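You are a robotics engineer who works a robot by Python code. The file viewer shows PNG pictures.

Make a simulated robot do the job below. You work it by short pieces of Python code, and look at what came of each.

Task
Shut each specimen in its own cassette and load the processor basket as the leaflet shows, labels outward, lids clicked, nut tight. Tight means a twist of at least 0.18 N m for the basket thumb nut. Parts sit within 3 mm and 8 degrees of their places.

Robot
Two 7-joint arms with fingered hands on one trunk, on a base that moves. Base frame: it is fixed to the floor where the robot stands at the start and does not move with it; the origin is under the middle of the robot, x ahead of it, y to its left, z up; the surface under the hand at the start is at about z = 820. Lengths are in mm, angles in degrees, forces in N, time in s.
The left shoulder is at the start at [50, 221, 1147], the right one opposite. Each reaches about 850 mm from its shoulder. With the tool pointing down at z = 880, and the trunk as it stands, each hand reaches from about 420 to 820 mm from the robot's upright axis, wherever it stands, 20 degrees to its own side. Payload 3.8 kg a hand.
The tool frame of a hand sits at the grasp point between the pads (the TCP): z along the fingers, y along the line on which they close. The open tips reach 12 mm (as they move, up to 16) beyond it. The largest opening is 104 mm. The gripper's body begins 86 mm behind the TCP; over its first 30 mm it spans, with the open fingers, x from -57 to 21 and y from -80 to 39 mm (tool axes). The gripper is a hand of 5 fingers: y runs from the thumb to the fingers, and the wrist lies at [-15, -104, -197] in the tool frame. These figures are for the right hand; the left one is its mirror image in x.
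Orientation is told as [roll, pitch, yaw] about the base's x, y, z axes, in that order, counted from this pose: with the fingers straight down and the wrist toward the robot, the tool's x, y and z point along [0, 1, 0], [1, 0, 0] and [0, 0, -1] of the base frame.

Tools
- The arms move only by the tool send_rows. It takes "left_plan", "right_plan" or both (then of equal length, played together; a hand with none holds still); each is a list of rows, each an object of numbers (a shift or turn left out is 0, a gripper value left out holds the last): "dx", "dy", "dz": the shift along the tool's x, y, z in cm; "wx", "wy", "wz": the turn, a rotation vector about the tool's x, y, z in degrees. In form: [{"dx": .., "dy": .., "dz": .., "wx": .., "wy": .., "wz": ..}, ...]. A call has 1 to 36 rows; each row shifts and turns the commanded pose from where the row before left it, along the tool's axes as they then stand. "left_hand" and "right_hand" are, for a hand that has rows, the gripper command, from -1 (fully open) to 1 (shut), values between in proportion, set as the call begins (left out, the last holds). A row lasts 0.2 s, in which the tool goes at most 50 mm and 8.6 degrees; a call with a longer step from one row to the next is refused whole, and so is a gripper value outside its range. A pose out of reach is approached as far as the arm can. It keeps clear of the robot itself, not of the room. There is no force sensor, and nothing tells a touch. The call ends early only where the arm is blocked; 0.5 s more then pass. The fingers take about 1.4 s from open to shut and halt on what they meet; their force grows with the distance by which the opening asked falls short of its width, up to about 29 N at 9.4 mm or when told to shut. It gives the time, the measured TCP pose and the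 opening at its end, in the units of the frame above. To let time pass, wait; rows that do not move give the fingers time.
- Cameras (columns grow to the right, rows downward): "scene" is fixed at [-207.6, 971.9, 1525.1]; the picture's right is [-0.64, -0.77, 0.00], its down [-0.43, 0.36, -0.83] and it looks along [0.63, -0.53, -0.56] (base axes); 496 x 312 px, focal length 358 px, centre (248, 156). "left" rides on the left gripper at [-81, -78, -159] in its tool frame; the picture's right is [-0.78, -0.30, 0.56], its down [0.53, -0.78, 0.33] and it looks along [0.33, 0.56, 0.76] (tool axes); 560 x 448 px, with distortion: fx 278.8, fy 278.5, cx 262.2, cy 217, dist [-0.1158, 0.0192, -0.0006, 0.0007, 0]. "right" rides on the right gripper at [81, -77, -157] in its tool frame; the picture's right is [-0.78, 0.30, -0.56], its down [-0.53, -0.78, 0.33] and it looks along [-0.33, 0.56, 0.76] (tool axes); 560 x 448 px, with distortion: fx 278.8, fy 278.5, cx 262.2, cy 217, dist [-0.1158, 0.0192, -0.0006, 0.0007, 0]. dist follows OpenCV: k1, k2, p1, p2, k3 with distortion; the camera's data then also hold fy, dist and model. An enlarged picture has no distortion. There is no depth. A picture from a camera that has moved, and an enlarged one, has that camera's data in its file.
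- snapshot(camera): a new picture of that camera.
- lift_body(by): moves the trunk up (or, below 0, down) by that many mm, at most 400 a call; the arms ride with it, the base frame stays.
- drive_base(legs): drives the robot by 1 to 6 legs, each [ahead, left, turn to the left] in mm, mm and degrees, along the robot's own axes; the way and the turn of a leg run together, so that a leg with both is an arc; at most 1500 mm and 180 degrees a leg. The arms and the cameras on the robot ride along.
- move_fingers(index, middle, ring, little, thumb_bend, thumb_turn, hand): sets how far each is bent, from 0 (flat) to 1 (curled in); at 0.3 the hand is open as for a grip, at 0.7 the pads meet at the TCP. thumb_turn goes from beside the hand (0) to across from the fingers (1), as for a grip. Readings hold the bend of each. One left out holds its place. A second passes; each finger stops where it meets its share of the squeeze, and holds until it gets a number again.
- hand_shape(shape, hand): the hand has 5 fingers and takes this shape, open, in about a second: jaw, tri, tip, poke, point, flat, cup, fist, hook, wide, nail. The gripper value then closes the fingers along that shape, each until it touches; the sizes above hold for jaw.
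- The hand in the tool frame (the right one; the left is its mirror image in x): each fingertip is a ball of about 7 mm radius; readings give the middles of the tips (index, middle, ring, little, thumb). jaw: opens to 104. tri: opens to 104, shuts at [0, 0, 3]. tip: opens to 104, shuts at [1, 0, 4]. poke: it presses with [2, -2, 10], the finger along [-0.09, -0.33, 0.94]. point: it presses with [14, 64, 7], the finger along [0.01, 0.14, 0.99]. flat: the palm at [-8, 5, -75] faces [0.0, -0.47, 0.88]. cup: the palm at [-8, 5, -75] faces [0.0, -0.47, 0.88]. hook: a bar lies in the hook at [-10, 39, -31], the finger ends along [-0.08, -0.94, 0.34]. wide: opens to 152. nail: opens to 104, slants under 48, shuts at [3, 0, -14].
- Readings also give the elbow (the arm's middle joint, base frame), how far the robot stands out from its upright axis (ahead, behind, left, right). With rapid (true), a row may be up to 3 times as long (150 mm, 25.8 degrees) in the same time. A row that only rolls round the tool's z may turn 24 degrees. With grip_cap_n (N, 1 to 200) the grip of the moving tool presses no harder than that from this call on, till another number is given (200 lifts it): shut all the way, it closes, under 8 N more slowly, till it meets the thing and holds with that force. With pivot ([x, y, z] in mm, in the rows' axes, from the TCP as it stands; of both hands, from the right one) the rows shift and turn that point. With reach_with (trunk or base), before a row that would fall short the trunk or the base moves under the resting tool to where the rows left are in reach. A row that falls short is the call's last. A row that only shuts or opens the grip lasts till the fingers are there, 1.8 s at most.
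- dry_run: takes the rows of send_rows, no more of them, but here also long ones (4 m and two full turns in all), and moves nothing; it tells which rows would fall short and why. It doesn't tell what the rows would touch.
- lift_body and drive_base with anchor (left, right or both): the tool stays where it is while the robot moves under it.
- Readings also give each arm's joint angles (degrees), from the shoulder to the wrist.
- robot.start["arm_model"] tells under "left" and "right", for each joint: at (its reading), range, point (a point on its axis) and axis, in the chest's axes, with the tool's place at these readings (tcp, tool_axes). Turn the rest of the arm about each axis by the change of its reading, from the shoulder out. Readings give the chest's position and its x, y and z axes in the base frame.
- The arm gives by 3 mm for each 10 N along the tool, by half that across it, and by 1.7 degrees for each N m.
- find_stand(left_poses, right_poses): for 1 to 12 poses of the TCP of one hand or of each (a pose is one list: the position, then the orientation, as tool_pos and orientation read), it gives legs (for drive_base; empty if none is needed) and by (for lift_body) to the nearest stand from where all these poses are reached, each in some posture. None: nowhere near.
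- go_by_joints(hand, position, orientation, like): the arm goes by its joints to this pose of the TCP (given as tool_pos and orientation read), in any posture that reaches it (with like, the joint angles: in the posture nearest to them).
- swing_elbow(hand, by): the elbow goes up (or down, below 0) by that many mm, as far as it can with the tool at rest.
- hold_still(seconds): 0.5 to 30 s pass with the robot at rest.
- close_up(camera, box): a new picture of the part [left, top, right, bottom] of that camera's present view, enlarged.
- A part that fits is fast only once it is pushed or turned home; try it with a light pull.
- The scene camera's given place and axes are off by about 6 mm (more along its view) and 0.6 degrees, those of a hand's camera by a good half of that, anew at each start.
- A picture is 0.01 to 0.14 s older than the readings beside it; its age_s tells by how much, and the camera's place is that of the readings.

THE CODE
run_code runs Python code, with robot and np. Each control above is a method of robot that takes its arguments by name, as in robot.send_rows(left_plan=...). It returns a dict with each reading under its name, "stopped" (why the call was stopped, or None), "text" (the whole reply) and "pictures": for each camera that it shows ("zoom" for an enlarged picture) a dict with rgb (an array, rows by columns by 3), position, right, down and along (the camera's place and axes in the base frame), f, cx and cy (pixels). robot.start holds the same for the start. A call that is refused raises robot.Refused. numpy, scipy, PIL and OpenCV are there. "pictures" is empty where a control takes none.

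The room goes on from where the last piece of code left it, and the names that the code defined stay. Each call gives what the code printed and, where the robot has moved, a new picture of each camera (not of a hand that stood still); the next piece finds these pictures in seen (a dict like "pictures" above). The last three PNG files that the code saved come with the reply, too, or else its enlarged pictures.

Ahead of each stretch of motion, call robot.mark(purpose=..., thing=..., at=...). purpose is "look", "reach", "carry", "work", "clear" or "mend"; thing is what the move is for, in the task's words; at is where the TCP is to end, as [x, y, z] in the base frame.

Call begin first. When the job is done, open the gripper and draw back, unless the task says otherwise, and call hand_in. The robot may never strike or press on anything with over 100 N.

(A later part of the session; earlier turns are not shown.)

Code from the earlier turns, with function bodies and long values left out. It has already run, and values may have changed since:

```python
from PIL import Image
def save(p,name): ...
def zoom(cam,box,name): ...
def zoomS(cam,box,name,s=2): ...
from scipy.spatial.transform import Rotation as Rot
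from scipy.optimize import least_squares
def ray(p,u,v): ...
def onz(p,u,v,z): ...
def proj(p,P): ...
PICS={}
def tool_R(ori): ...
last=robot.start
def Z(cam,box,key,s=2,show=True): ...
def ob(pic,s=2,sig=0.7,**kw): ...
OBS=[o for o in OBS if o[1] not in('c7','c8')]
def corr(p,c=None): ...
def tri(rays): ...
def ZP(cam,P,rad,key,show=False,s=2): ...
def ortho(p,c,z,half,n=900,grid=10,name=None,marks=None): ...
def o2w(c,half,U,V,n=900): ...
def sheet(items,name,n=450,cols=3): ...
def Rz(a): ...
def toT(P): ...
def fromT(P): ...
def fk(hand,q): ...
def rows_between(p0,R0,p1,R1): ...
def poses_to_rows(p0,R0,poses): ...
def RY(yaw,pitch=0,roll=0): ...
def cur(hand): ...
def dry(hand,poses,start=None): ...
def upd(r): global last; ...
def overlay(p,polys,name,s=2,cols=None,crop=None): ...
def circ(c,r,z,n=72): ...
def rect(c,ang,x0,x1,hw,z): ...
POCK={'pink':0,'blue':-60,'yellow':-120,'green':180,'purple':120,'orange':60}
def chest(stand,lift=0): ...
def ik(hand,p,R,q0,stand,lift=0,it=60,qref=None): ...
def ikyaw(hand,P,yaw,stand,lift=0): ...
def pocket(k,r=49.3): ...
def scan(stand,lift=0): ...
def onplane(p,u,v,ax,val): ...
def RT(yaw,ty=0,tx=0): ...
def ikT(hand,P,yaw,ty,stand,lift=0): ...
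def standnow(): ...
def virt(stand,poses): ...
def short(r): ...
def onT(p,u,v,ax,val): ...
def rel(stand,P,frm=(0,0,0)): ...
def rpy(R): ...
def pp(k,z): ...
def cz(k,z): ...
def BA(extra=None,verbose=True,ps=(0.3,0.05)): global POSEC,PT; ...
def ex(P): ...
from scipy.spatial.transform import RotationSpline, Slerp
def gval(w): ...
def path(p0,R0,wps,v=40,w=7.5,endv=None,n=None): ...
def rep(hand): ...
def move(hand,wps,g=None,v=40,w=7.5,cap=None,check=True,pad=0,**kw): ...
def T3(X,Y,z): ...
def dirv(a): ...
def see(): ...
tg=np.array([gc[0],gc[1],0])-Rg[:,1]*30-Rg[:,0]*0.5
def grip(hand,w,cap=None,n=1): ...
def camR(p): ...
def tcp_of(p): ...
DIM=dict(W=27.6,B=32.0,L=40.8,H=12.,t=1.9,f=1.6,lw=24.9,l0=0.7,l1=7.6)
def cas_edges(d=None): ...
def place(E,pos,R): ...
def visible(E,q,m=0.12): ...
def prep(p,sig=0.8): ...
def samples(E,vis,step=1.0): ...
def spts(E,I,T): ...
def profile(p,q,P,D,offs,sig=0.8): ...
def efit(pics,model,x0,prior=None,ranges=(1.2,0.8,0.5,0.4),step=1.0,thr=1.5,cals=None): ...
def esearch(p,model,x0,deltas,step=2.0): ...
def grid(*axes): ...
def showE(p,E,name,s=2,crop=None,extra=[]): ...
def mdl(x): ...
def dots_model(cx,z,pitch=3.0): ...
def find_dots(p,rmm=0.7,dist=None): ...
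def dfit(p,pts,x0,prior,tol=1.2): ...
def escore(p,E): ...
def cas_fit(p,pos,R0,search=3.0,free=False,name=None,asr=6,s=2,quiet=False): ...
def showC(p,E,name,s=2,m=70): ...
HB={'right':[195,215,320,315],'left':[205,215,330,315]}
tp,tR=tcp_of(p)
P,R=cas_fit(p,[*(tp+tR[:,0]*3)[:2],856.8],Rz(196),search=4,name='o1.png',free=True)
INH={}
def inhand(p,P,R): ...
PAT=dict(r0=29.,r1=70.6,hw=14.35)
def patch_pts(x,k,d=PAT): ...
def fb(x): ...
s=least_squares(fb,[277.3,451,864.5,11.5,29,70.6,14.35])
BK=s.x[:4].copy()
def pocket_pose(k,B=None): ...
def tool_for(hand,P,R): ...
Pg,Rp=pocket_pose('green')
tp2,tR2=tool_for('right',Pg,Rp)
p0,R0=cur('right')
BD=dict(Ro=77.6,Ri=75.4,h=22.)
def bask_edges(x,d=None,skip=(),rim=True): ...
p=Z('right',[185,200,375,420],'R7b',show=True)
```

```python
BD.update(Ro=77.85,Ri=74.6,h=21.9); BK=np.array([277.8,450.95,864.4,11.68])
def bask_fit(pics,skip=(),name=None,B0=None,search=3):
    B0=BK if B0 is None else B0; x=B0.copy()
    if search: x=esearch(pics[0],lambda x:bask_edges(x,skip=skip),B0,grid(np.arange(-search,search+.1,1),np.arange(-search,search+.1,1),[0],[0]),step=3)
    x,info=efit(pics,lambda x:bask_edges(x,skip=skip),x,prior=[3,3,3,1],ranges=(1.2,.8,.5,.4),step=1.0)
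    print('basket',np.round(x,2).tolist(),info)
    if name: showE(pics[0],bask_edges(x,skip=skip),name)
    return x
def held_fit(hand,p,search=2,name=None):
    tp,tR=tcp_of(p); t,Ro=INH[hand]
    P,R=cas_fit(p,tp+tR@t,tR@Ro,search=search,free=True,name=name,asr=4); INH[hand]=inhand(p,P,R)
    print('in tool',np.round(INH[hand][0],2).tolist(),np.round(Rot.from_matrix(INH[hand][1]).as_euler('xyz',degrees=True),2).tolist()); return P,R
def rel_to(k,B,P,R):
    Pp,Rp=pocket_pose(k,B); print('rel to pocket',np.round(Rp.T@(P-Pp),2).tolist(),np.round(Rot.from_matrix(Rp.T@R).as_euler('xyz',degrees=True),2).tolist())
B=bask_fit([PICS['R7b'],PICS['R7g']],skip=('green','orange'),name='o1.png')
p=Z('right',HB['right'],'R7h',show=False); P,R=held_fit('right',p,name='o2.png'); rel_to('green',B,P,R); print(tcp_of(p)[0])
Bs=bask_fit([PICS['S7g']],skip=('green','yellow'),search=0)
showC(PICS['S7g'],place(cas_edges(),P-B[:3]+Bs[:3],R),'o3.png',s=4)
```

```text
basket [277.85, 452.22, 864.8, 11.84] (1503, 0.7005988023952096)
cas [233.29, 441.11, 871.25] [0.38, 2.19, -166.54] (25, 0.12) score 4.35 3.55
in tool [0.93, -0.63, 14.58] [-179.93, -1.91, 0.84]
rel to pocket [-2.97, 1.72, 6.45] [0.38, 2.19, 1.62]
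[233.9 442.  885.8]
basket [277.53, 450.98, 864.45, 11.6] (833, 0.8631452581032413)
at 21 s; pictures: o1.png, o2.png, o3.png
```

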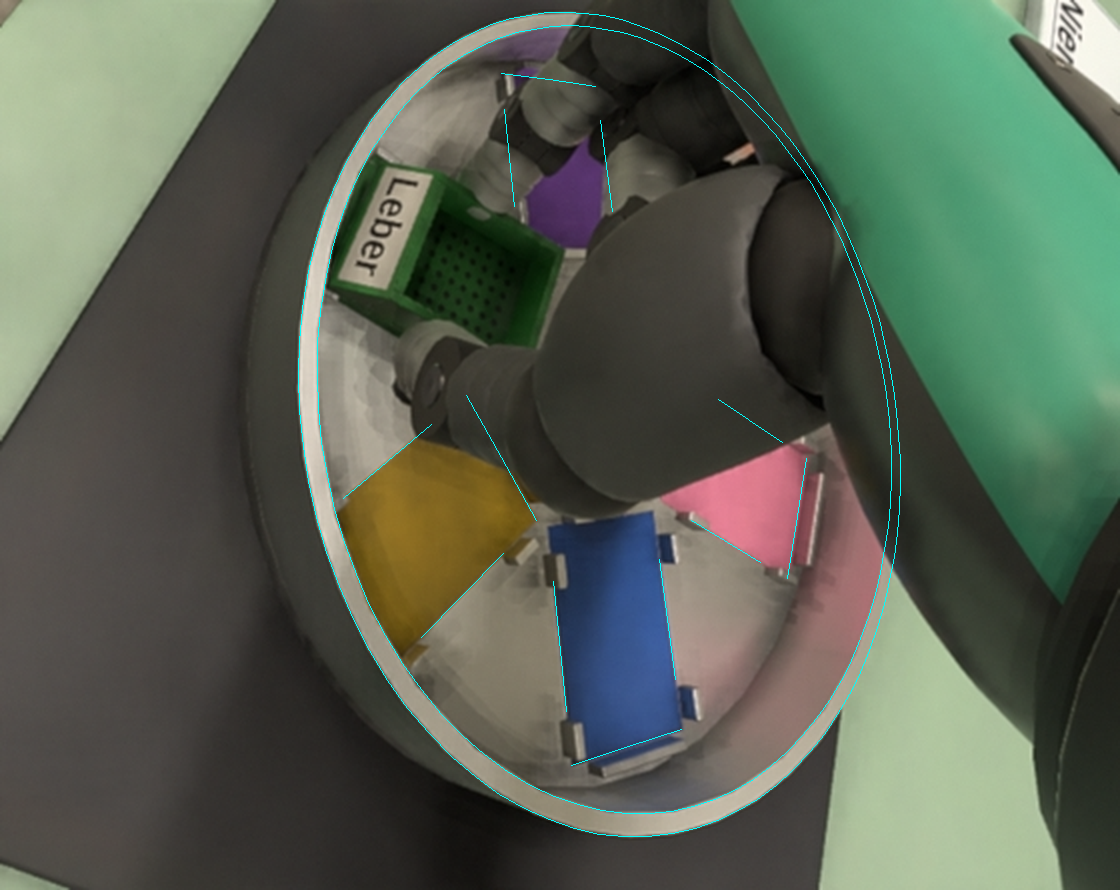

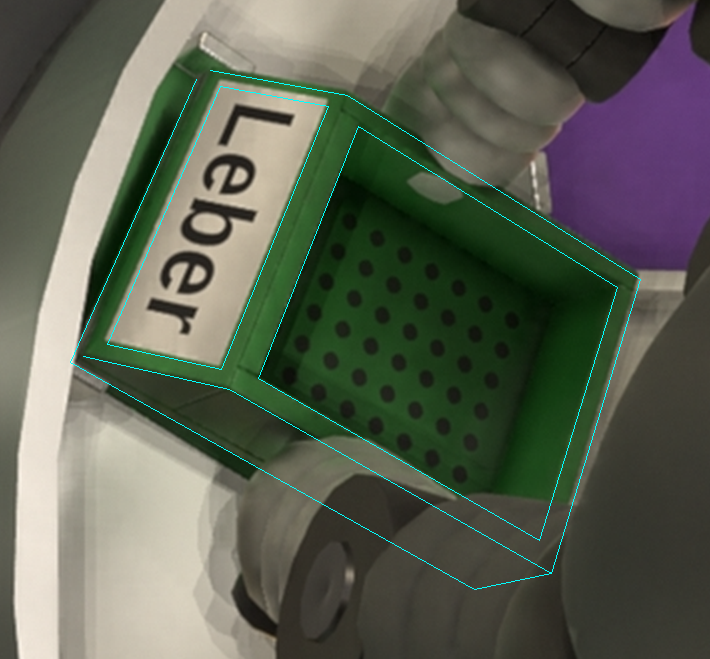

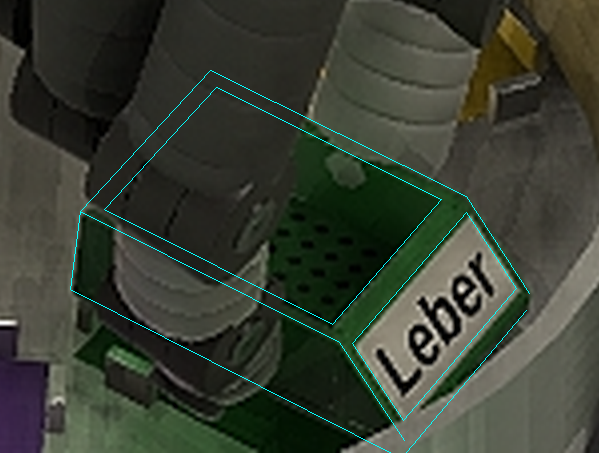

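```python
def obj_move(hand,p,P,R,targets,v=5,w=3,g=None,cap=None):
    # shift the held object from its seen pose (P,R) through target poses, relative to the present command
    tp,tR=tcp_of(p); t,Ro=tR.T@(P-tp),tR.T@R; wps=[]
    for T in targets:
        R2=T[1]@Ro.T; wps.append((T[0]-R2@t,R2)+tuple(T[2:]))
    rows,_=path(tp,tR,wps,v,w); a={hand+'_plan':rows}
    if g is not None: a[hand+'_hand']=g
    if cap is not None: a['grip_cap_n']=cap
    r=upd(robot.send_rows(**a)); print('rows',len(rows)); rep(hand); return r
BB={'right':[175,190,385,425],'left':[140,190,350,425]}
def measure(hand,k,skip,tag,show=True):
    upd(robot.snapshot(camera=hand))
    pb=ZP(hand,BK[:3]+[0,0,10],62,tag+'b'); p=Z(hand,HB[hand],tag+'h',show=False)
    B=bask_fit([pb,p],skip=skip,name='o1.png' if show>1 else None); P,R=held_fit(hand,p,name='o2.png' if show else None); rel_to(k,B,P,R); print('tcp',tcp_of(p)[0])
    return p,B,P,R
Pp,Rp=pocket_pose('green',B)
robot.mark(purpose='carry',thing='green cassette',at=[232.,443.,878.])
obj_move('right',p,P,R,[(Pp+[0,0,5.5],Rp)])
p,B,P,R=measure('right','green',('green','orange'),'R8')
```

```text
rows 1
right pos [229.6, 441.0, 886.1] ori [1.9, 0.1, 102.8] open 26.0 tips [0.0, 18.1, 2.7] [-1.3, -20.5, 2.5] q [78.2, 4.4, -79.8, 89.6, 65.6, -61.2, 10.1] elb [368.4, 29.1, 1047.3] t 21.8
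basket [277.18, 451.62, 864.91, 11.83] (1216, 0.7006578947368421)
cas [229.53, 440.99, 870.18] [-0.34, 0.13, -168.17] (27, 0.15) score 4.29 3.51
in tool [0.83, -0.51, 14.81] [179.66, -2.01, 0.91]
rel to pocket [-0.04, 0.63, 5.27] [-0.34, 0.13, 0.0]
tcp [230.7 441.8 885. ]
at 22 s; pictures: scene, o2.png
```

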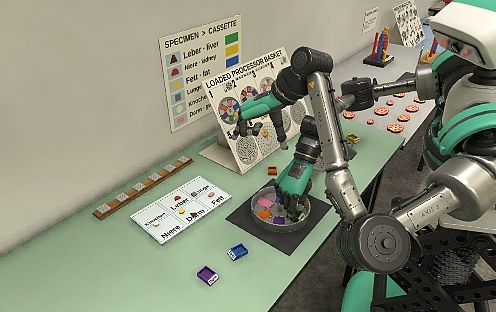

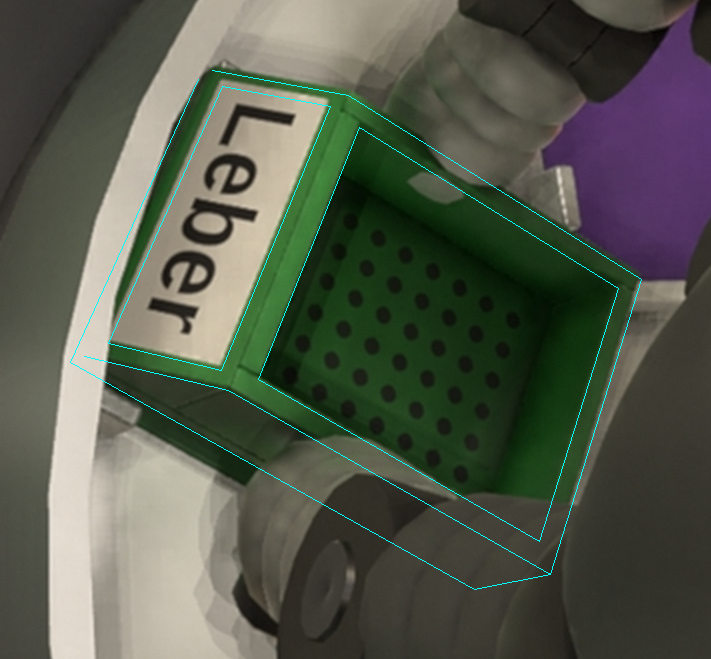

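```python
Pp,Rp=pocket_pose('green',B)
obj_move('right',p,P,R,[(Pp+[0,0,4.6],Rp,0.8),(Pp+[0,0,-0.3],Rp,2.5)])
p,B,P,R=measure('right','green',('green','orange'),'R9')
Z('scene',[255,185,338,237],'z1')
```

```text
rows 5
right pos [229.9, 441.7, 879.1] ori [2.3, 0.4, 102.7] open 26.0 tips [0.0, 18.1, 2.7] [-0.5, -20.2, 3.5] q [77.8, 4.1, -80.0, 88.7, 65.8, -60.9, 9.5] elb [368.8, 30.2, 1043.7] t 23.1
basket [277.72, 451.36, 864.79, 11.82] (1174, 0.7632027257240205)
cas [229.89, 441.48, 864.86] [0.14, 0.37, -168.84] (28, 0.16) score 3.89 3.17
in tool [1.05, -0.49, 14.45] [179.76, -2.75, 1.55]
rel to pocket [-0.02, -0.13, 0.07] [0.14, 0.37, -0.66]
tcp [231.4 442.4 879.2]
at 23 s; pictures: scene, right, o2.png, z1.png
```

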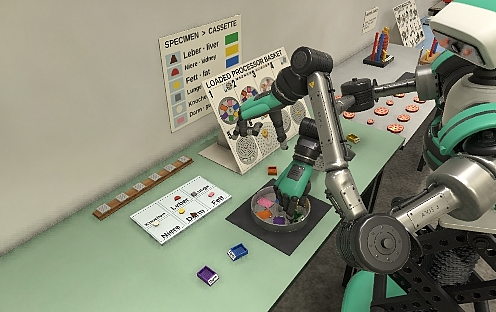

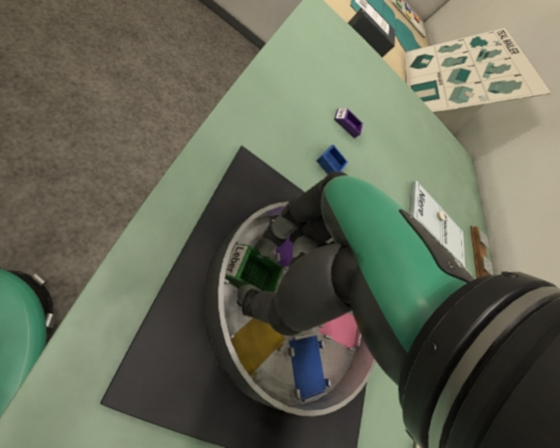

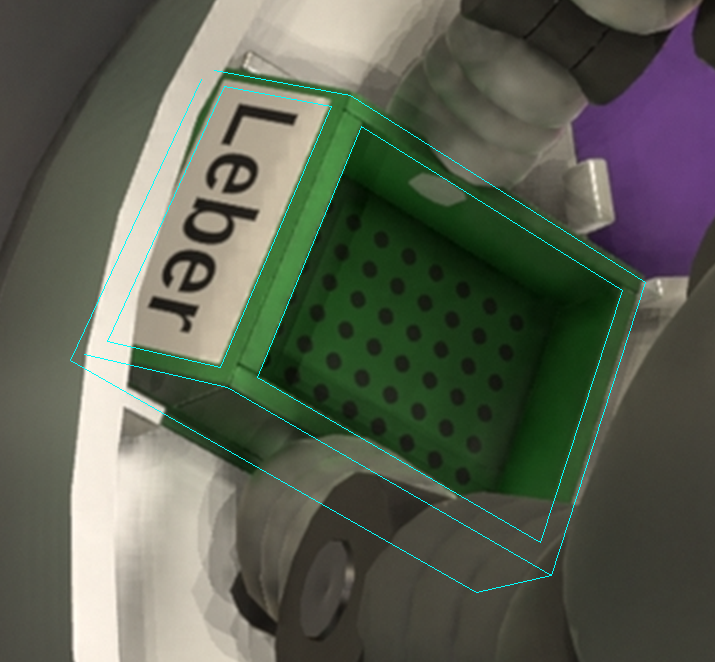

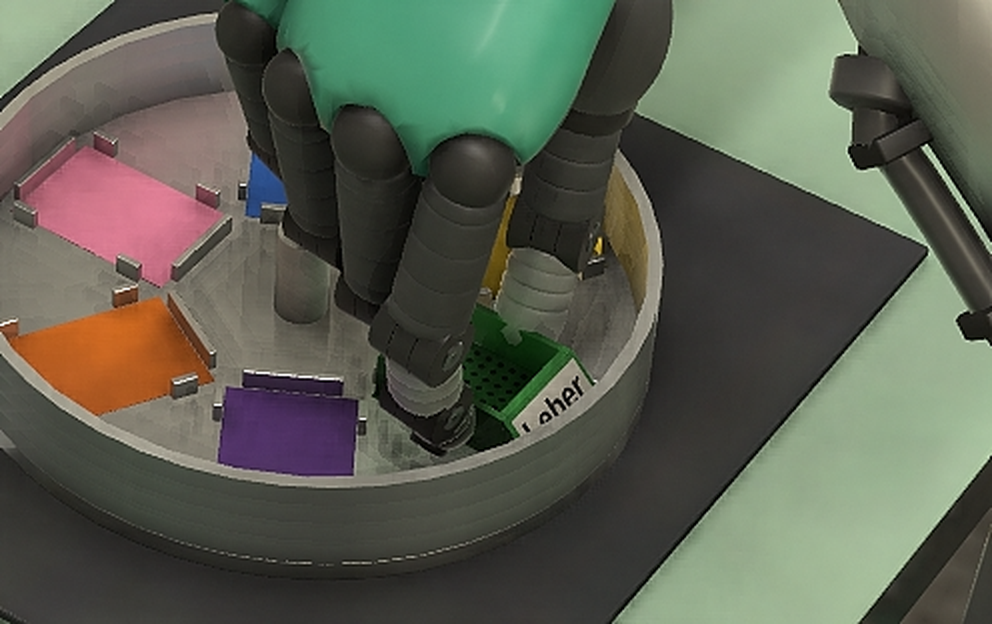

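```python
def dry2(L,Rr):
    n=max(len(L),len(Rr)); L=L+[L[-1]]*(n-len(L)); Rr=Rr+[Rr[-1]]*(n-len(Rr))
    return robot.dry_run(left_plan=poses_to_rows(*cur('left'),L),right_plan=poses_to_rows(*cur('right'),Rr))
CP={}
for k,pic,x0 in [('yellow','R2y',[377,-7,177.5]),('pink','R4a',[489.5,1,99.4]),('orange','L2or',[424,340.5,-41.5])]:
    CP[k]=cas_fit(PICS[pic],[x0[0],x0[1],856.8],Rz(x0[2]),search=4)
for k,x0 in [('purple',[231,718,189.5]),('blue',[241.5,626.5,84])]:
    p_=ZP('scene',[x0[0],x0[1],862],25,'Sc'+k)
    m3=lambda x:place(cas_edges(),np.array([x[0],x[1],856.8]),Rz(x[2]))
    x=esearch(p_,m3,x0,grid(np.arange(-5,5.1,.5),np.arange(-5,5.1,.5),[0])); x,i=efit([p_],m3,x); print(k,x,i); CP[k]=(np.array([x[0],x[1],856.8]),Rz(x[2]))
def cz(k,z): return (*CP[k][0][:2],z)
def pp(k,z): return (*pocket_pose(k)[0][:2],z)
seq=[(pp('green',950),RT(102)),(cz('yellow',950),RT(87.5)),(cz('yellow',870),RT(87.5)),(cz('yellow',950),RT(87.5)),(pp('yellow',950),RT(161.7)),(pp('yellow',878),RT(161.7))]
print('R yellow',short(dry('right',seq)))
REST=(np.array([410,-250,1020.]),RT(70))
Lh=cur('left')
for nm,seq in dict(pink=[(cz('pink',950),RT(9.3)),(cz('pink',870),RT(9.3)),(cz('pink',950),RT(9.3)),(pp('pink',950),RT(-78.3)),(pp('pink',878),RT(-78.3))],
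   pinkT=[(cz('pink',950),RT(9.3,-10)),(cz('pink',870),RT(9.3,-10))],pinkT2=[(cz('pink',950),RT(9.3,10)),(cz('pink',870),RT(9.3,10))],
   yellow=[(cz('yellow',950),RT(-92.5)),(cz('yellow',870),RT(-92.5)),(pp('yellow',950),RT(-18.3)),(pp('yellow',878),RT(-18.3))]).items():
    print('L',nm,short(dry2([Lh,Lh,Lh]+seq,[(pp('green',950),RT(102)),((400,100,980),RT(90)),REST])))
```

```text
cas [374.16, -6.59, 856.1] [-0.01, 0.01, 175.59] (47, 0.17) score 5.12 4.14
cas [489.31, 0.53, 856.82] [-0.01, 0.0, 99.28] (37, 0.06) score 4.84 4.59
cas [425.35, 340.44, 857.15] [-0.0, -0.0, -41.75] (47, 0.03) score 5.4 4.66
purple [232.9 716.3 189.7] (361, 0.814404432132964)
blue [242.4 625.5  83.8] (364, 0.7472527472527473)
R yellow every row is in reach
L pink left hand would fall short: row 5 (row 5: joint 2 at its end (1 is at the shoulder); short by 50.0 mm and 0.0 degrees; another posture of the arm reaches the last pose; with reach_with the robot looks for a place from which the rows are in reach)
L pinkT every row is in reach
L pinkT2 left hand would fall short: row 4, 5 (row 4: joint 2 at its end (1 is at the shoulder); short by 34.0 mm and 1.0 degrees; no clear posture reaches the last pose from here; it does with the base -71.0 mm ahead and -71.0 to the left and the trunk moved by -150.0; with reach_with the robot looks for a place from which the rows are 
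L yellow every row is in reach
at 23 s; pictures: scene, 205_zoom.png, 206_zoom.png
```

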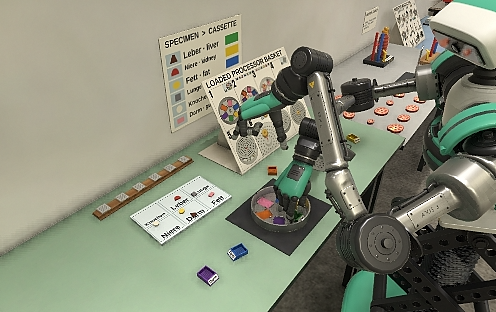

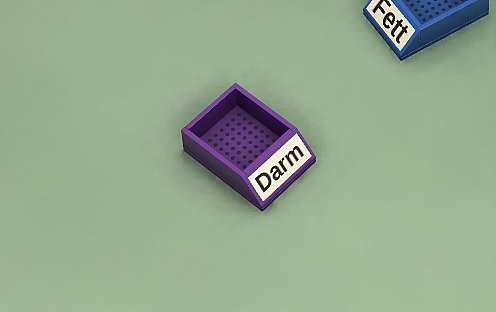

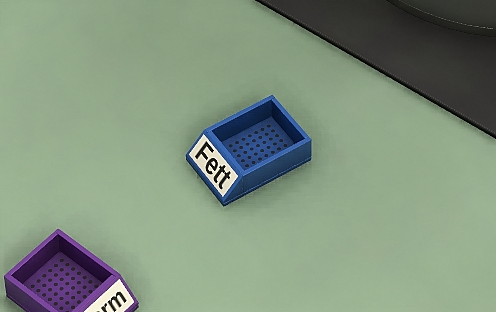

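```python
def yawof(R): return np.degrees(np.arctan2(R[1,0],R[0,0]))
def grasp_pose(hand,P,R,psi,ty=0,h=13.6,xo=1.0):
    # tool pose that has the ball centres 9.5 mm above the cassette's base, 1 mm toward the label from its middle
    Rt=RT(psi,ty); ball=np.array([XO[hand],YO[hand],4.0]); return P+R[:,0]*xo+np.array([0,0,h-4.0])-Rt@ball,Rt
XO={'right':2.0,'left':0.0}; YO={'right':-0.4,'left':0.0}
robot.mark(purpose='clear',thing='green cassette',at=[231.,442.,930.])
grip('right',40)
p0,R0=cur('right'); gp,gR=grasp_pose('right',CP['yellow'][0]+[0,0,.7],CP['yellow'][1],yawof(CP['yellow'][1])-90)
robot.mark(purpose='reach',thing='yellow cassette',at=[float(a) for a in gp])
move('right',[(p0+[0,0,25],R0,15),(p0+[12,-30,70],R0),(gp+[-15,70,70],gR),(gp+[0,0,24],gR,25)],g=gval(44))
see(); p=ZP('right',CP['yellow'][0]+[0,0,6],26,'R10y'); P,R=cas_fit(p,*CP['yellow'],search=3,name='o1.png')
Z('scene',[240,180,323,232],'z1')
```

```text
right pos [229.7, 441.8, 878.9] ori [2.3, 0.4, 102.7] open 43.0 tips [0.0, 28.4, 4.3] [0.7, -27.7, 1.7] q [77.8, 4.1, -80.0, 88.7, 65.7, -60.9, 9.5] elb [368.8, 30.2, 1043.7] t 24.6
NOT MOVED: right hand would fall short: row 14 (row 14: joint 4 at its end (1 is at the shoulder); short by 17.0 mm and 0.0 degrees; another posture of the arm reaches the last pose; with reach_with the robot looks for a place from which the rows are in reach)
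right fingertips at the last pose, as now bent (base frame): [[378.0, 22.0, 891.0], [383.0, -9.0, 943.0], [400.0, -14.0, 951.0], [412.0, -16.0, 958.0]
Traceback (most recent call last):
  File "code52", line 12, in <module>
    see(); p=ZP('right',CP['yellow'][0]+[0,0,6],26,'R10y'); P,R=cas_fit(p,*CP['yellow'],search=3,name='o1.png')
                                                                ~~~~~~~^^^^^^^^^^^^^^^^^^^^^^^^^^^^^^^^^^^^^^^^
  File "code45", line 11, in cas_fit
    x,i1=efit([p],m3,x,ranges=(.8,.5))
         ~~~~^^^^^^^^^^^^^^^^^^^^^^^^^
  File "code42", line 70, in efit
    s_=least_squares(f,x,loss='cauchy',f_scale=1.0,max_nfev=12,diff_step=None); x=s_.x
  File "code42", line 69, in f
    return np.concatenate(out)
           ~~~~~~~~~~~~~~^^^^^
ValueError: need at least one array to concatenate
at 25 s; pictures: scene, right, 218_zoom.png
```

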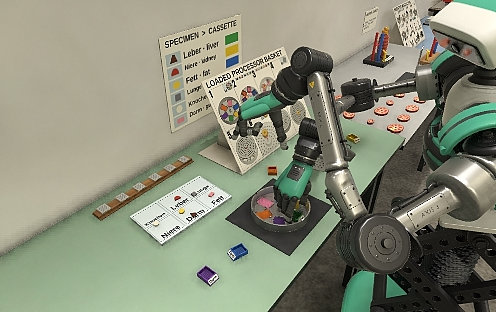

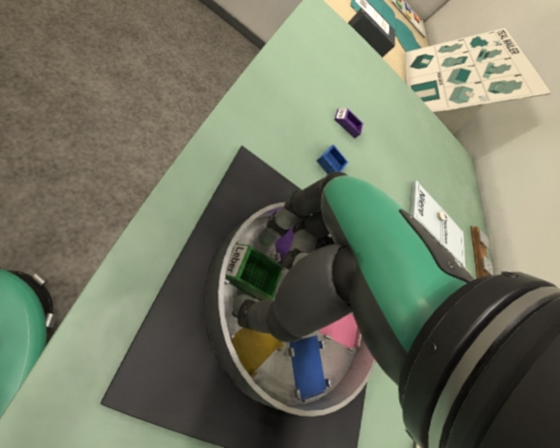

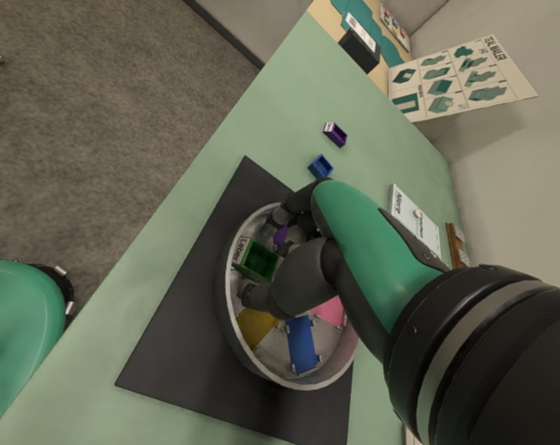

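```python
def move2(L,Rr,gl=None,gr=None,dl=0,dr=0,v=40,w=7.5,cap=None):
    rl=[dict(dx=0.)]*dl+path(*cur('left'),L,v,w)[0]; rr=[dict(dx=0.)]*dr+path(*cur('right'),Rr,v,w)[0]
    n=max(len(rl),len(rr)); rl+=[dict(dx=0.)]*(n-len(rl)); rr+=[dict(dx=0.)]*(n-len(rr)); assert n<=36,n
    d=robot.dry_run(left_plan=rl,right_plan=rr)
    if 'every row is in reach' not in d['text']: raise RuntimeError('NOT MOVED: '+d['text'][:400])
    a=dict(left_plan=rl,right_plan=rr)
    if gl is not None: a['left_hand']=gl
    if gr is not None: a['right_hand']=gr
    if cap is not None: a['grip_cap_n']=cap
    r=upd(robot.send_rows(**a)); print('rows',n); rep('left'); rep('right'); return r
_move=move
def move(*a,**k):
    r=_move(*a,**k)
    if r is None: raise RuntimeError('not moved')
    return r
p0,R0=cur('right')
robot.mark(purpose='clear',thing='green cassette',at=[410.,-250.,1020.])
move('right',[(p0+[0,0,25],R0,15),(p0+[12,-30,75],R0),((420,60,1000),RT(88)),REST])
gp,gR=grasp_pose('left',CP['pink'][0],CP['pink'][1],yawof(CP['pink'][1])-90,-10)
see(); Z('scene',[240,180,323,232],'z1')
print(gp,short(dry('left',[((400,200,1000),RT(15,-5)),(gp+[-10,15,70],gR),(gp+[0,0,24],gR),(gp,gR)])))
```

```text
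rows 22 err [0.3, 2.0, -0.1] [0.44, 0.05, 0.0]
right pos [410.3, -248.0, 1019.9] ori [0.2, -0.4, 70.0] open 42.0 tips [0.3, 26.5, 3.8] [0.7, -27.7, 1.7] q [84.9, 139.8, -73.0, 120.1, 135.8, -73.2, -62.9] elb [61.0, -391.7, 1199.9] t 29.5
[489.    2.2 870.4] every row is in reach
at 30 s; pictures: scene, right, z1.png
```

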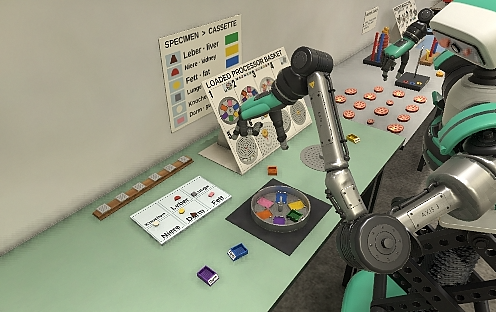

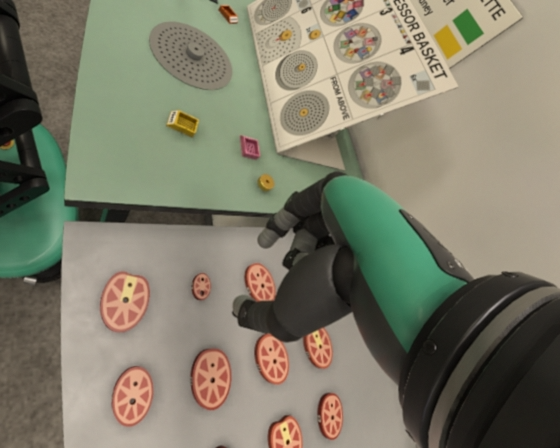

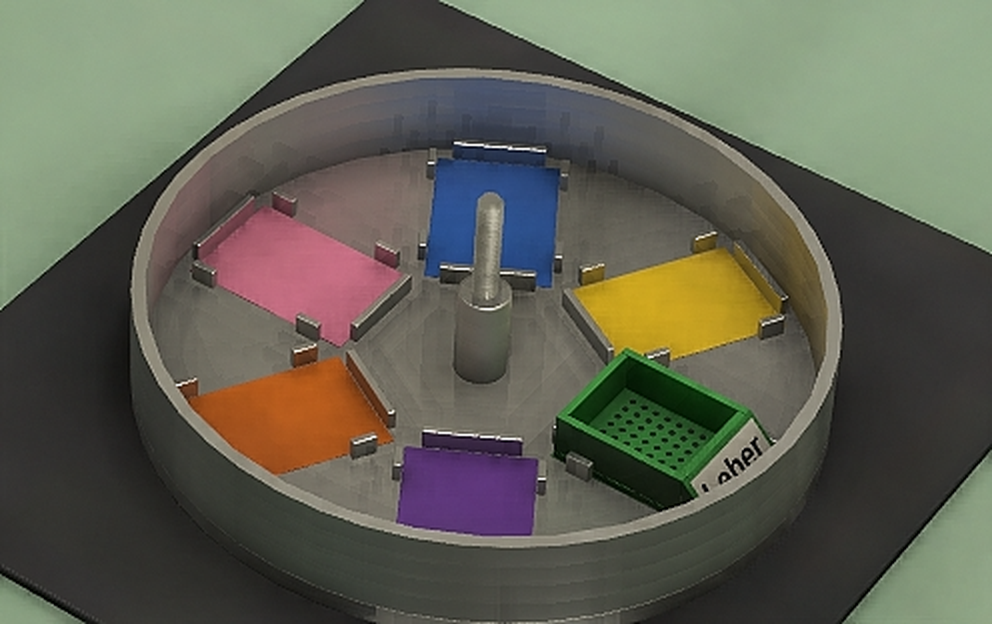

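```python
robot.mark(purpose='reach',thing='pink cassette',at=[float(a) for a in gp])
move('left',[((400,200,1000),RT(15,-5)),(gp+[-10,15,70],gR),(gp+[0,0,24],gR,25)],g=gval(42))
see(); p=Z('left',HB['left'],'L10p',show=True); P,R=cas_fit(p,*CP['pink'],search=4,name='o1.png'); print(tcp_of(p)[0])
tp,tR=tcp_of(p)
for t in (last['left_fingertips'][0],last['left_fingertips'][4]): print(proj(corr(p),tp+tR@np.array(t))*2)
```

```text
rows 17 err [1.47, -1.01, -0.66] [0.23, -0.17, -0.18]
left pos [490.5, 1.2, 893.7] ori [-9.8, -0.2, 9.1] open 42.7 tips [0.0, 28.3, 4.3] [0.2, -29.5, 3.4] q [87.2, -16.4, -90.3, 74.9, 45.1, -71.0, 80.2] elb [198.5, 309.5, 1088.9] t 33.4
cas [488.22, 0.28, 856.02] [-0.01, 0.01, 99.42] (48, 0.14) score 4.17 3.53
[489.9   1.2 892.3]
[[460.8 160.5]]
[[674.1 789.7]]
at 33 s; pictures: scene, left, L10p.png, o1.png
```

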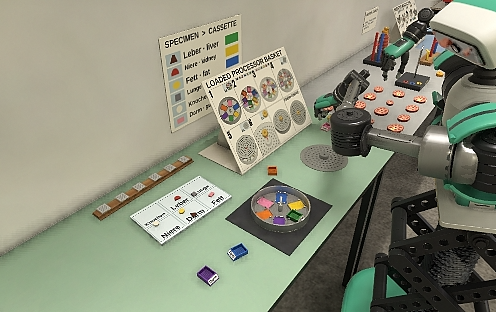

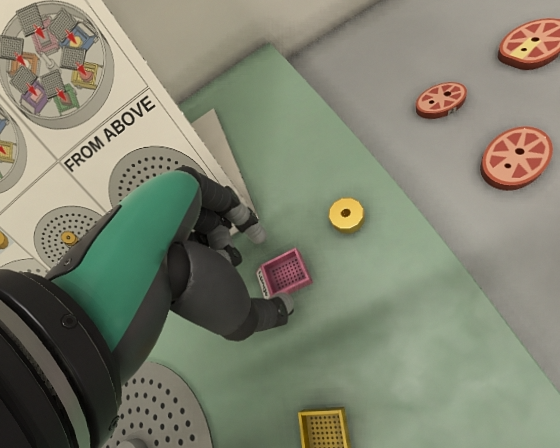

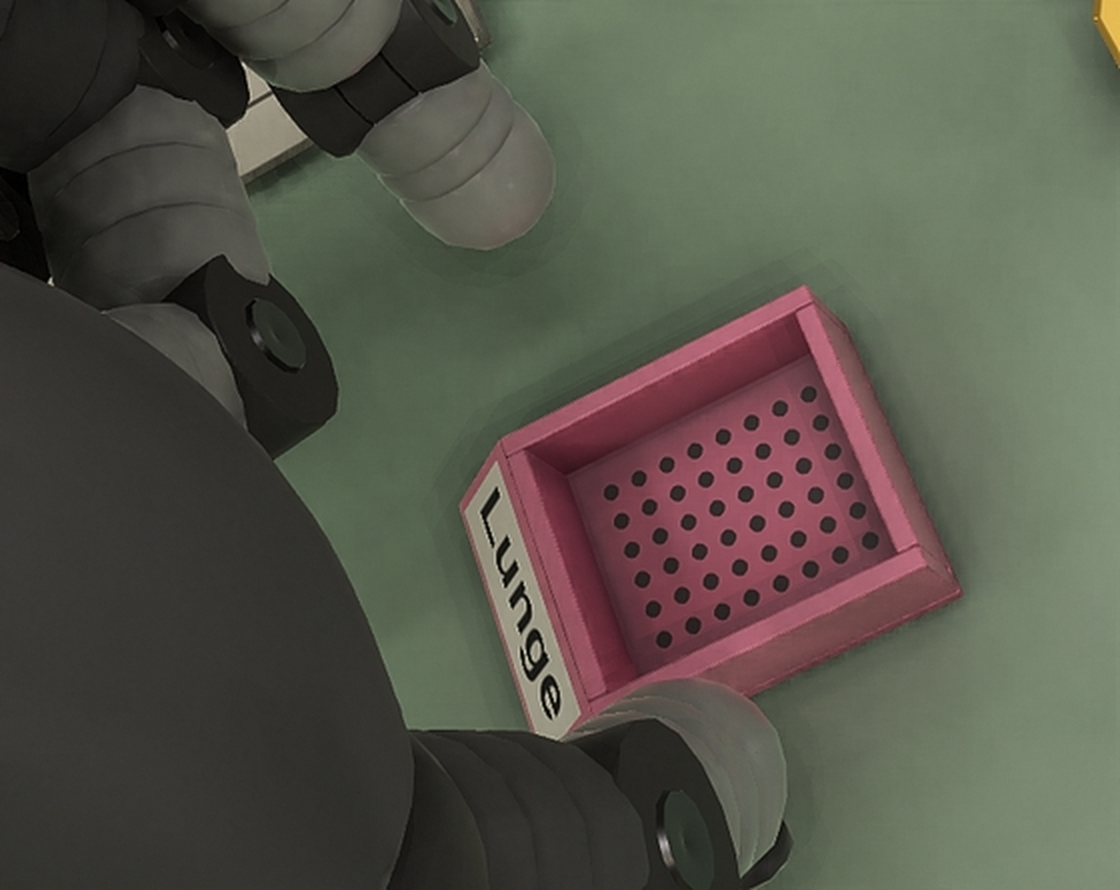

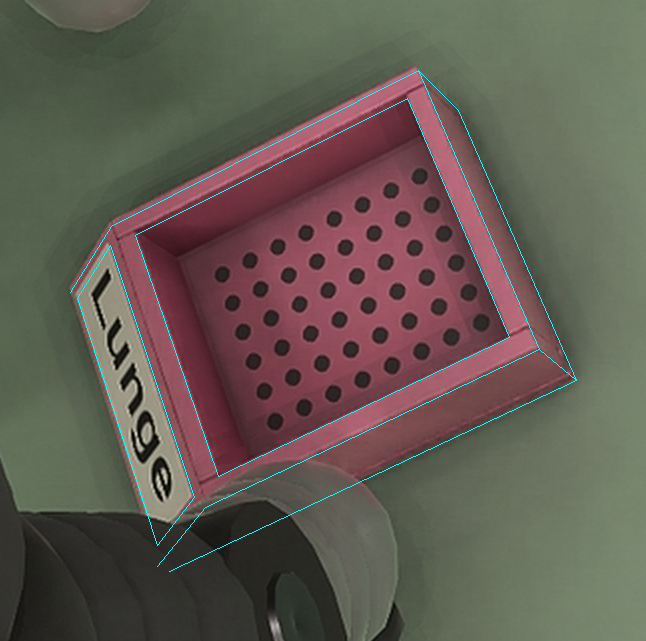

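```python
XO['left']=-0.7; YO['left']=-0.8
def cmove(hand,p,wps,v=12,w=5,g=None,cap=None,pad=0):
    rows,_=path(*tcp_of(p),wps,v,w); a={hand+'_plan':rows+[dict(dx=0.)]*pad}
    if g is not None: a[hand+'_hand']=g
    if cap is not None: a['grip_cap_n']=cap
    r=upd(robot.send_rows(**a)); print('rows',len(rows)); rep(hand); return r
def take(hand,k,p,P,R,side,ty=0,h=14.0):
    gp,gR=grasp_pose(hand,P,R,yawof(R)+side,ty,h=h); z0=tcp_of(p)[0][2]
    robot.mark(purpose='reach',thing=k+' cassette',at=[float(a) for a in gp])
    cmove(hand,p,[(gp+[0,0,min(12,(z0-gp[2])*.55)],gR),(gp,gR,8)],v=10)
    grip(hand,0,cap=10)
    upd(robot.snapshot(camera=hand)); p2=Z(hand,HB[hand],'hold_'+k,show=False)
    INH[hand]=(gR.T@(P-gp),gR.T@R); print('expected',INH[hand][0]); return (p2,)+held_fit(hand,p2,search=3,name='o1.png')
p,P,R=take('left','pink',p,P,R,-90,-10)
```

```text
rows 4
left pos [488.9, 5.0, 871.6] ori [-10.2, 0.2, 9.2] open 42.7 tips [0.0, 28.3, 4.3] [0.2, -29.5, 3.4] q [85.0, -15.8, -91.8, 74.8, 43.5, -69.3, 80.9] elb [197.0, 311.9, 1079.6] t 34.5
left pos [487.6, 3.6, 872.3] ori [-10.2, 0.3, 9.2] open 23.9 tips [-0.6, 18.0, 4.0] [0.2, -19.8, 2.6] q [84.9, -15.8, -91.8, 74.8, 43.6, -69.4, 80.8] elb [197.0, 311.9, 1079.6] t 36.2
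expected [ 0.1 -0.8 14. ]
cas [485.99, -0.72, 856.42] [0.53, 0.02, 99.19] (48, 0.1) score 3.87 3.24
in tool [-0.75, -1.23, 14.45] [-179.56, 10.18, 0.29]
at 36 s; pictures: scene, left, o1.png
```

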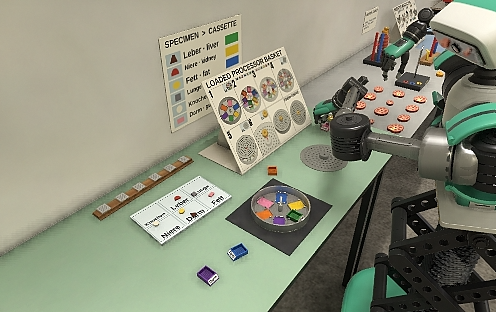

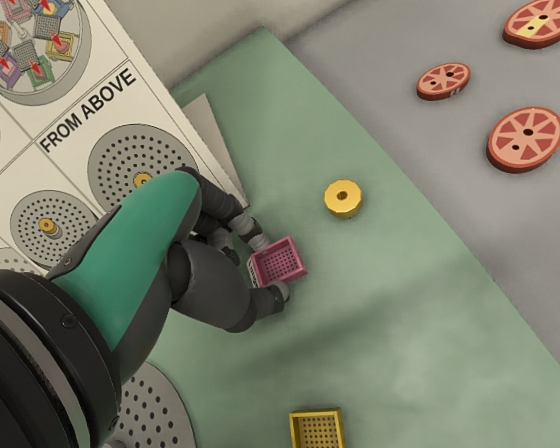

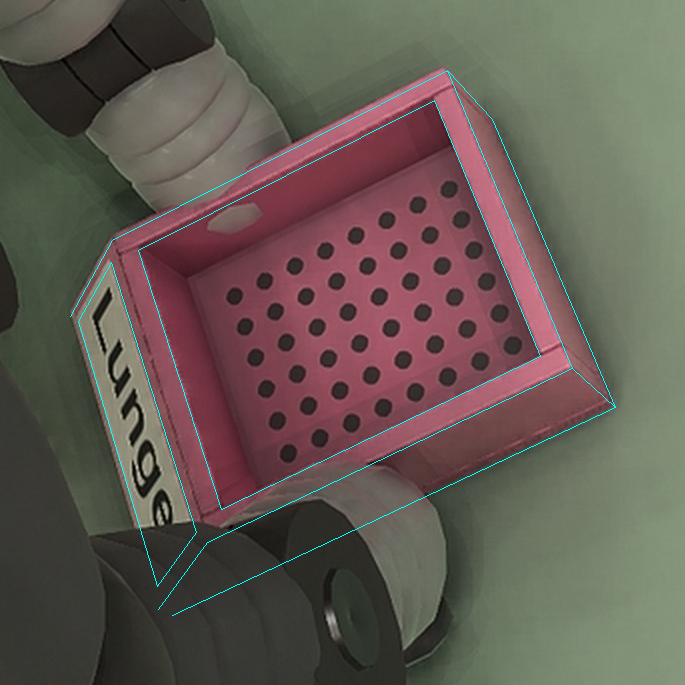

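```python
def carry(hand,k,mids,hov=13):
    Pg,Rp=pocket_pose(k); tp2,tR2=tool_for(hand,Pg,Rp); p0,R0=cur(hand)
    robot.mark(purpose='carry',thing=k+' cassette',at=[float(a) for a in tp2])
    move(hand,[(p0+[0,0,20],R0,15)]+mids(p0,R0,tp2,tR2)+[(tp2+[0,0,58],tR2),(tp2+[0,0,hov],tR2,22)])
def slerp(Ra,Rb,f): return Slerp([0,1],Rot.from_matrix(np.array([Ra,Rb])))(f).as_matrix()
carry('left','pink',lambda p0,R0,p1,R1:[(p0+[-25,40,65],slerp(R0,R1,.12)),((390,260,955),slerp(R0,R1,.65))])
p,B,P,R=measure('left','pink',('pink','green'),'L11',show=2)
```

```text
rows 19 err [1.59, 1.09, -0.29] [0.09, 0.04, 0.04]
left pos [330.7, 461.5, 891.2] ori [-10.2, -0.3, -78.0] open 23.5 tips [-0.1, 19.3, 4.1] [0.2, -19.8, 2.6] q [79.5, 40.5, -69.4, 70.8, 112.3, -94.2, -74.2] elb [29.4, 531.5, 1074.8] t 40.5
basket [277.32, 451.37, 863.87, 11.74] (1225, 0.8)
cas [327.27, 461.42, 875.49] [0.91, -0.04, 12.25] (48, 0.03) score 4.13 3.38
in tool [-0.01, -0.89, 15.04] [-178.83, 10.3, -0.05]
rel to pocket [2.09, -0.33, 11.62] [0.91, -0.04, 0.5]
tcp [330.1 461.2 890.3]
at 41 s; pictures: scene, left, o1.png, o2.png
```

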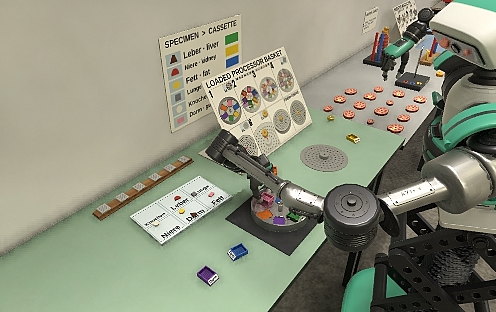

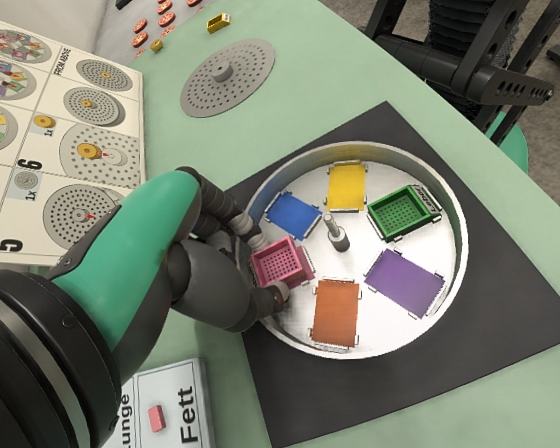

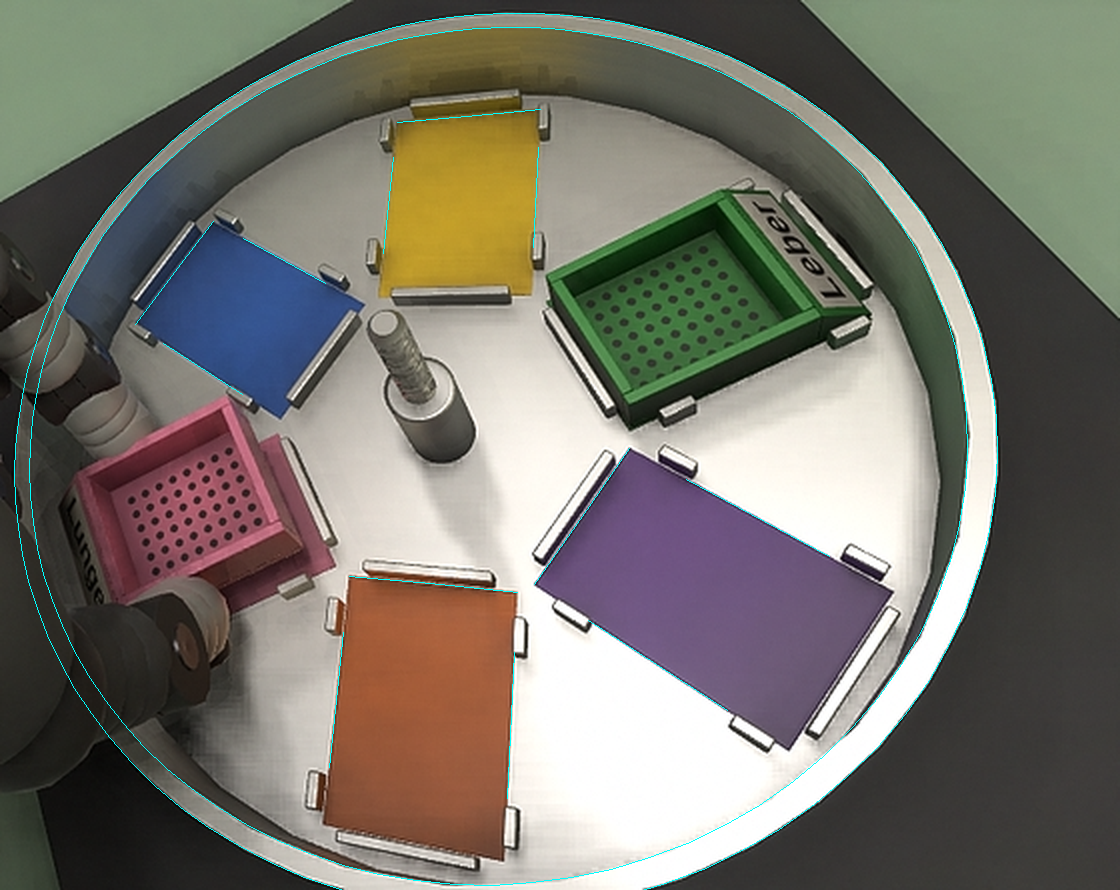

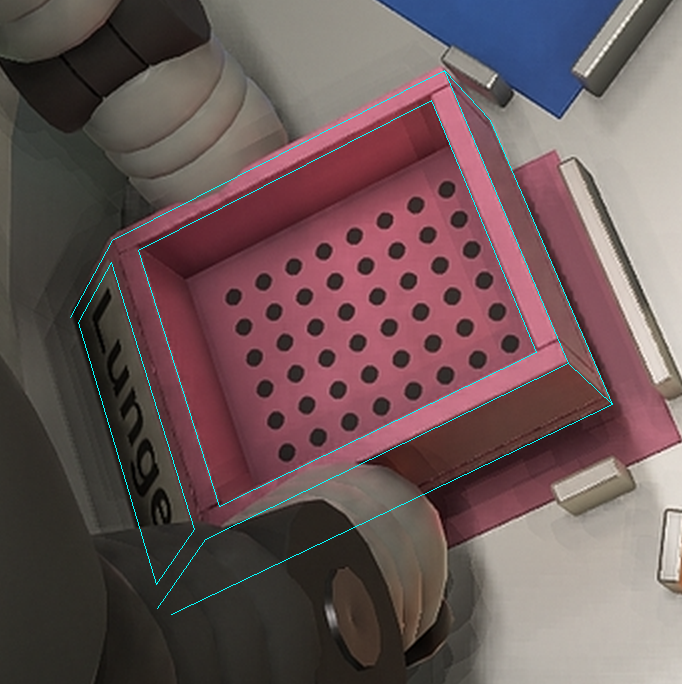

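```python
pg=ZP('left',pocket_pose('green',B)[0],24,'tmp'); Pg_,Rg_=cas_fit(pg,*pocket_pose('green',B),search=0,free=True); rel_to('green',B,Pg_,Rg_)
def seat(hand,k,skip,p,B,P,R,tag):
    Pp,Rp=pocket_pose(k,B)
    obj_move(hand,p,P,R,[(Pp+[0,0,5.6],Rp)],v=3)
    p,B,P,R=measure(hand,k,skip,tag+'a',show=False); Pp,Rp=pocket_pose(k,B); e=Rp.T@(P-Pp)
    if np.hypot(e[0],e[1])>1.3 or not 3<e[2]<8: print('check me'); return p,B,P,R
    obj_move(hand,p,P,R,[(Pp+[0,0,4.5],Rp,1.2),(Pp+[0,0,-0.2],Rp,2.5)])
    return measure(hand,k,skip,tag+'b')
p,B,P,R=seat('left','pink',('pink','green'),p,B,P,R,'L12')
```

```text
cas [229.34, 441.29, 864.27] [0.27, 0.0, -168.65] (43, 0.14) score 4.59 4.09
rel to pocket [0.17, 0.11, 0.4] [0.27, 0.0, -0.39]
rows 4
left pos [326.5, 462.2, 886.7] ori [-10.1, -1.0, -78.2] open 23.5 tips [-0.1, 19.3, 4.1] [0.2, -19.8, 2.6] q [78.5, 41.1, -69.1, 71.2, 112.8, -93.9, -75.1] elb [26.8, 536.7, 1069.9] t 41.6
basket [276.96, 451.12, 864.71, 11.77] (1168, 0.8022260273972602)
cas [323.41, 460.93, 871.04] [0.03, -0.17, 11.99] (48, 0.03) score 4.23 3.48
in tool [-0.02, -0.89, 15.03] [-178.83, 10.29, -0.03]
rel to pocket [-1.38, 0.12, 6.33] [0.03, -0.17, 0.22]
tcp [326.1 460.9 885.8]
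check me
at 42 s; pictures: scene, left, 246_zoom.png, 249_zoom.png, 250_zoom.png
```

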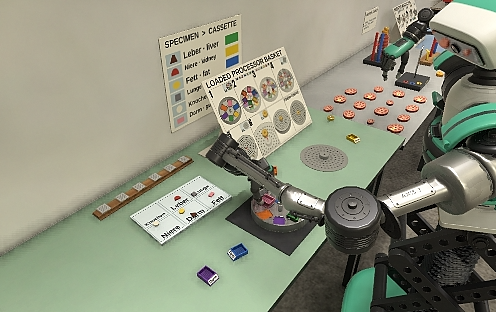

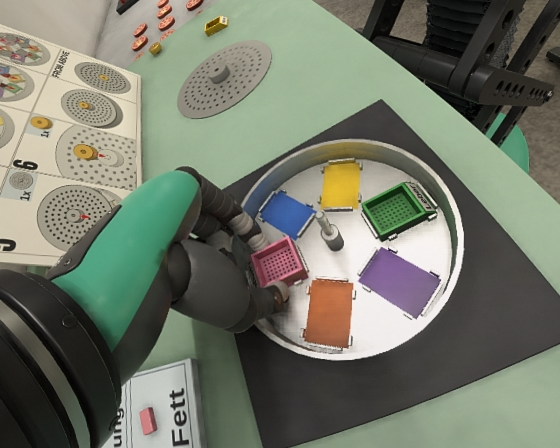

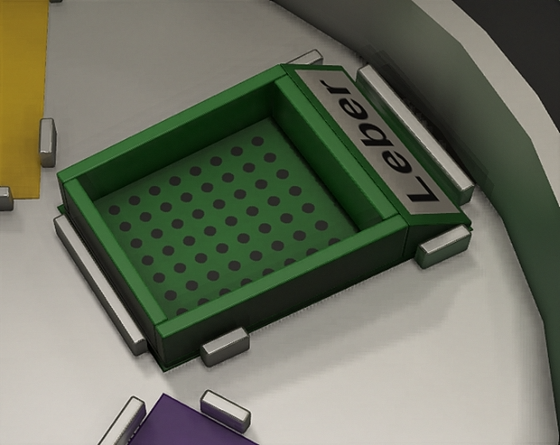

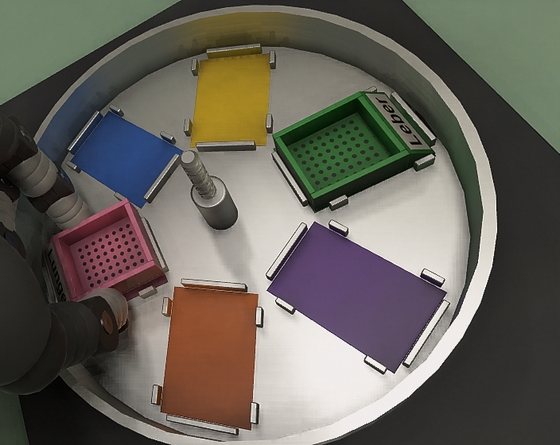

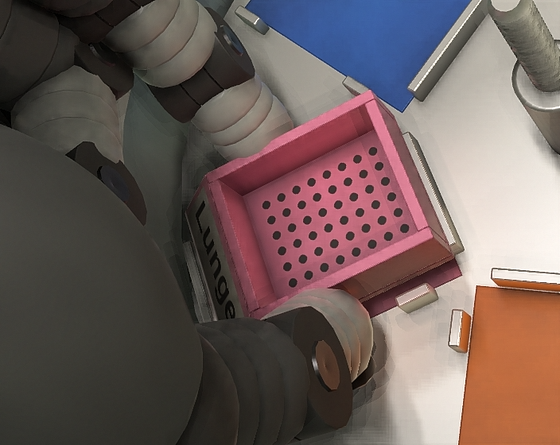

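```python
def nopic(): Image.new('RGB',(8,8)).save('none.png')
def seat2(hand,k,skip,p,B,P,R,tag,tol=0.65,maxit=3):
    for i in range(maxit):
        Pp,Rp=pocket_pose(k,B); e=Rp.T@(P-Pp); a=Rot.from_matrix(Rp.T@R).magnitude()*57.3
        if abs(e[0])<tol and abs(e[1])<tol+.15 and 3<e[2]<7.5 and a<2: break
        obj_move(hand,p,P,R,[(Pp+[0,0,5.6 if e[2]>7 else 5.2],Rp)],v=3)
        p,B,P,R=measure(hand,k,skip,tag+'a%d'%i,show=False)
    else:
        Pp,Rp=pocket_pose(k,B); e=Rp.T@(P-Pp)
        if not(abs(e[0])<tol and abs(e[1])<tol+.15): print('check me'); nopic(); return p,B,P,R
    obj_move(hand,p,P,R,[(Pp+[0,0,4.3],Rp,1.5),(Pp+[0,0,-0.1],Rp,2.5)])
    return measure(hand,k,skip,tag+'b')
p,B,P,R=seat2('left','pink',('pink','green'),p,B,P,R,'L13')
```

```text
rows 1
left pos [328.5, 461.7, 885.6] ori [-10.2, -1.1, -78.8] open 23.5 tips [-0.1, 19.3, 4.1] [0.2, -19.8, 2.6] q [78.6, 40.5, -69.2, 70.3, 112.6, -94.2, -75.8] elb [31.3, 533.9, 1073.8] t 42.2
basket [276.33, 451.33, 864.57, 11.73] (1191, 0.7892527287993283)
cas [324.44, 461.18, 869.44] [-0.02, -0.12, 11.46] (48, 0.03) score 4.0 4.0
in tool [-0.02, -0.9, 15.04] [-178.83, 10.32, -0.06]
rel to pocket [0.25, -0.14, 4.88] [-0.02, -0.12, -0.28]
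tcp [327.2 461.1 884.3]
rows 4
left pos [327.8, 461.6, 880.1] ori [-10.4, -1.2, -78.5] open 23.5 tips [-0.1, 19.3, 4.1] [0.2, -19.8, 2.6] q [78.1, 40.3, -69.2, 70.0, 112.5, -94.0, -76.0] elb [27.5, 531.0, 1069.4] t 43.3
basket [277.52, 451.98, 863.93, 11.78] (1150, 0.782608695652174)
cas [325.41, 461.72, 864.4] [-0.29, -0.35, 11.76] (48, 0.03) score 4.23 3.78
in tool [0.05, -1.01, 15.06] [-178.9, 10.66, -0.05]
rel to pocket [0.01, -0.24, 0.47] [-0.29, -0.35, -0.02]
tcp [328.1 461.6 879.2]
at 43 s; pictures: scene, left, o2.png
```

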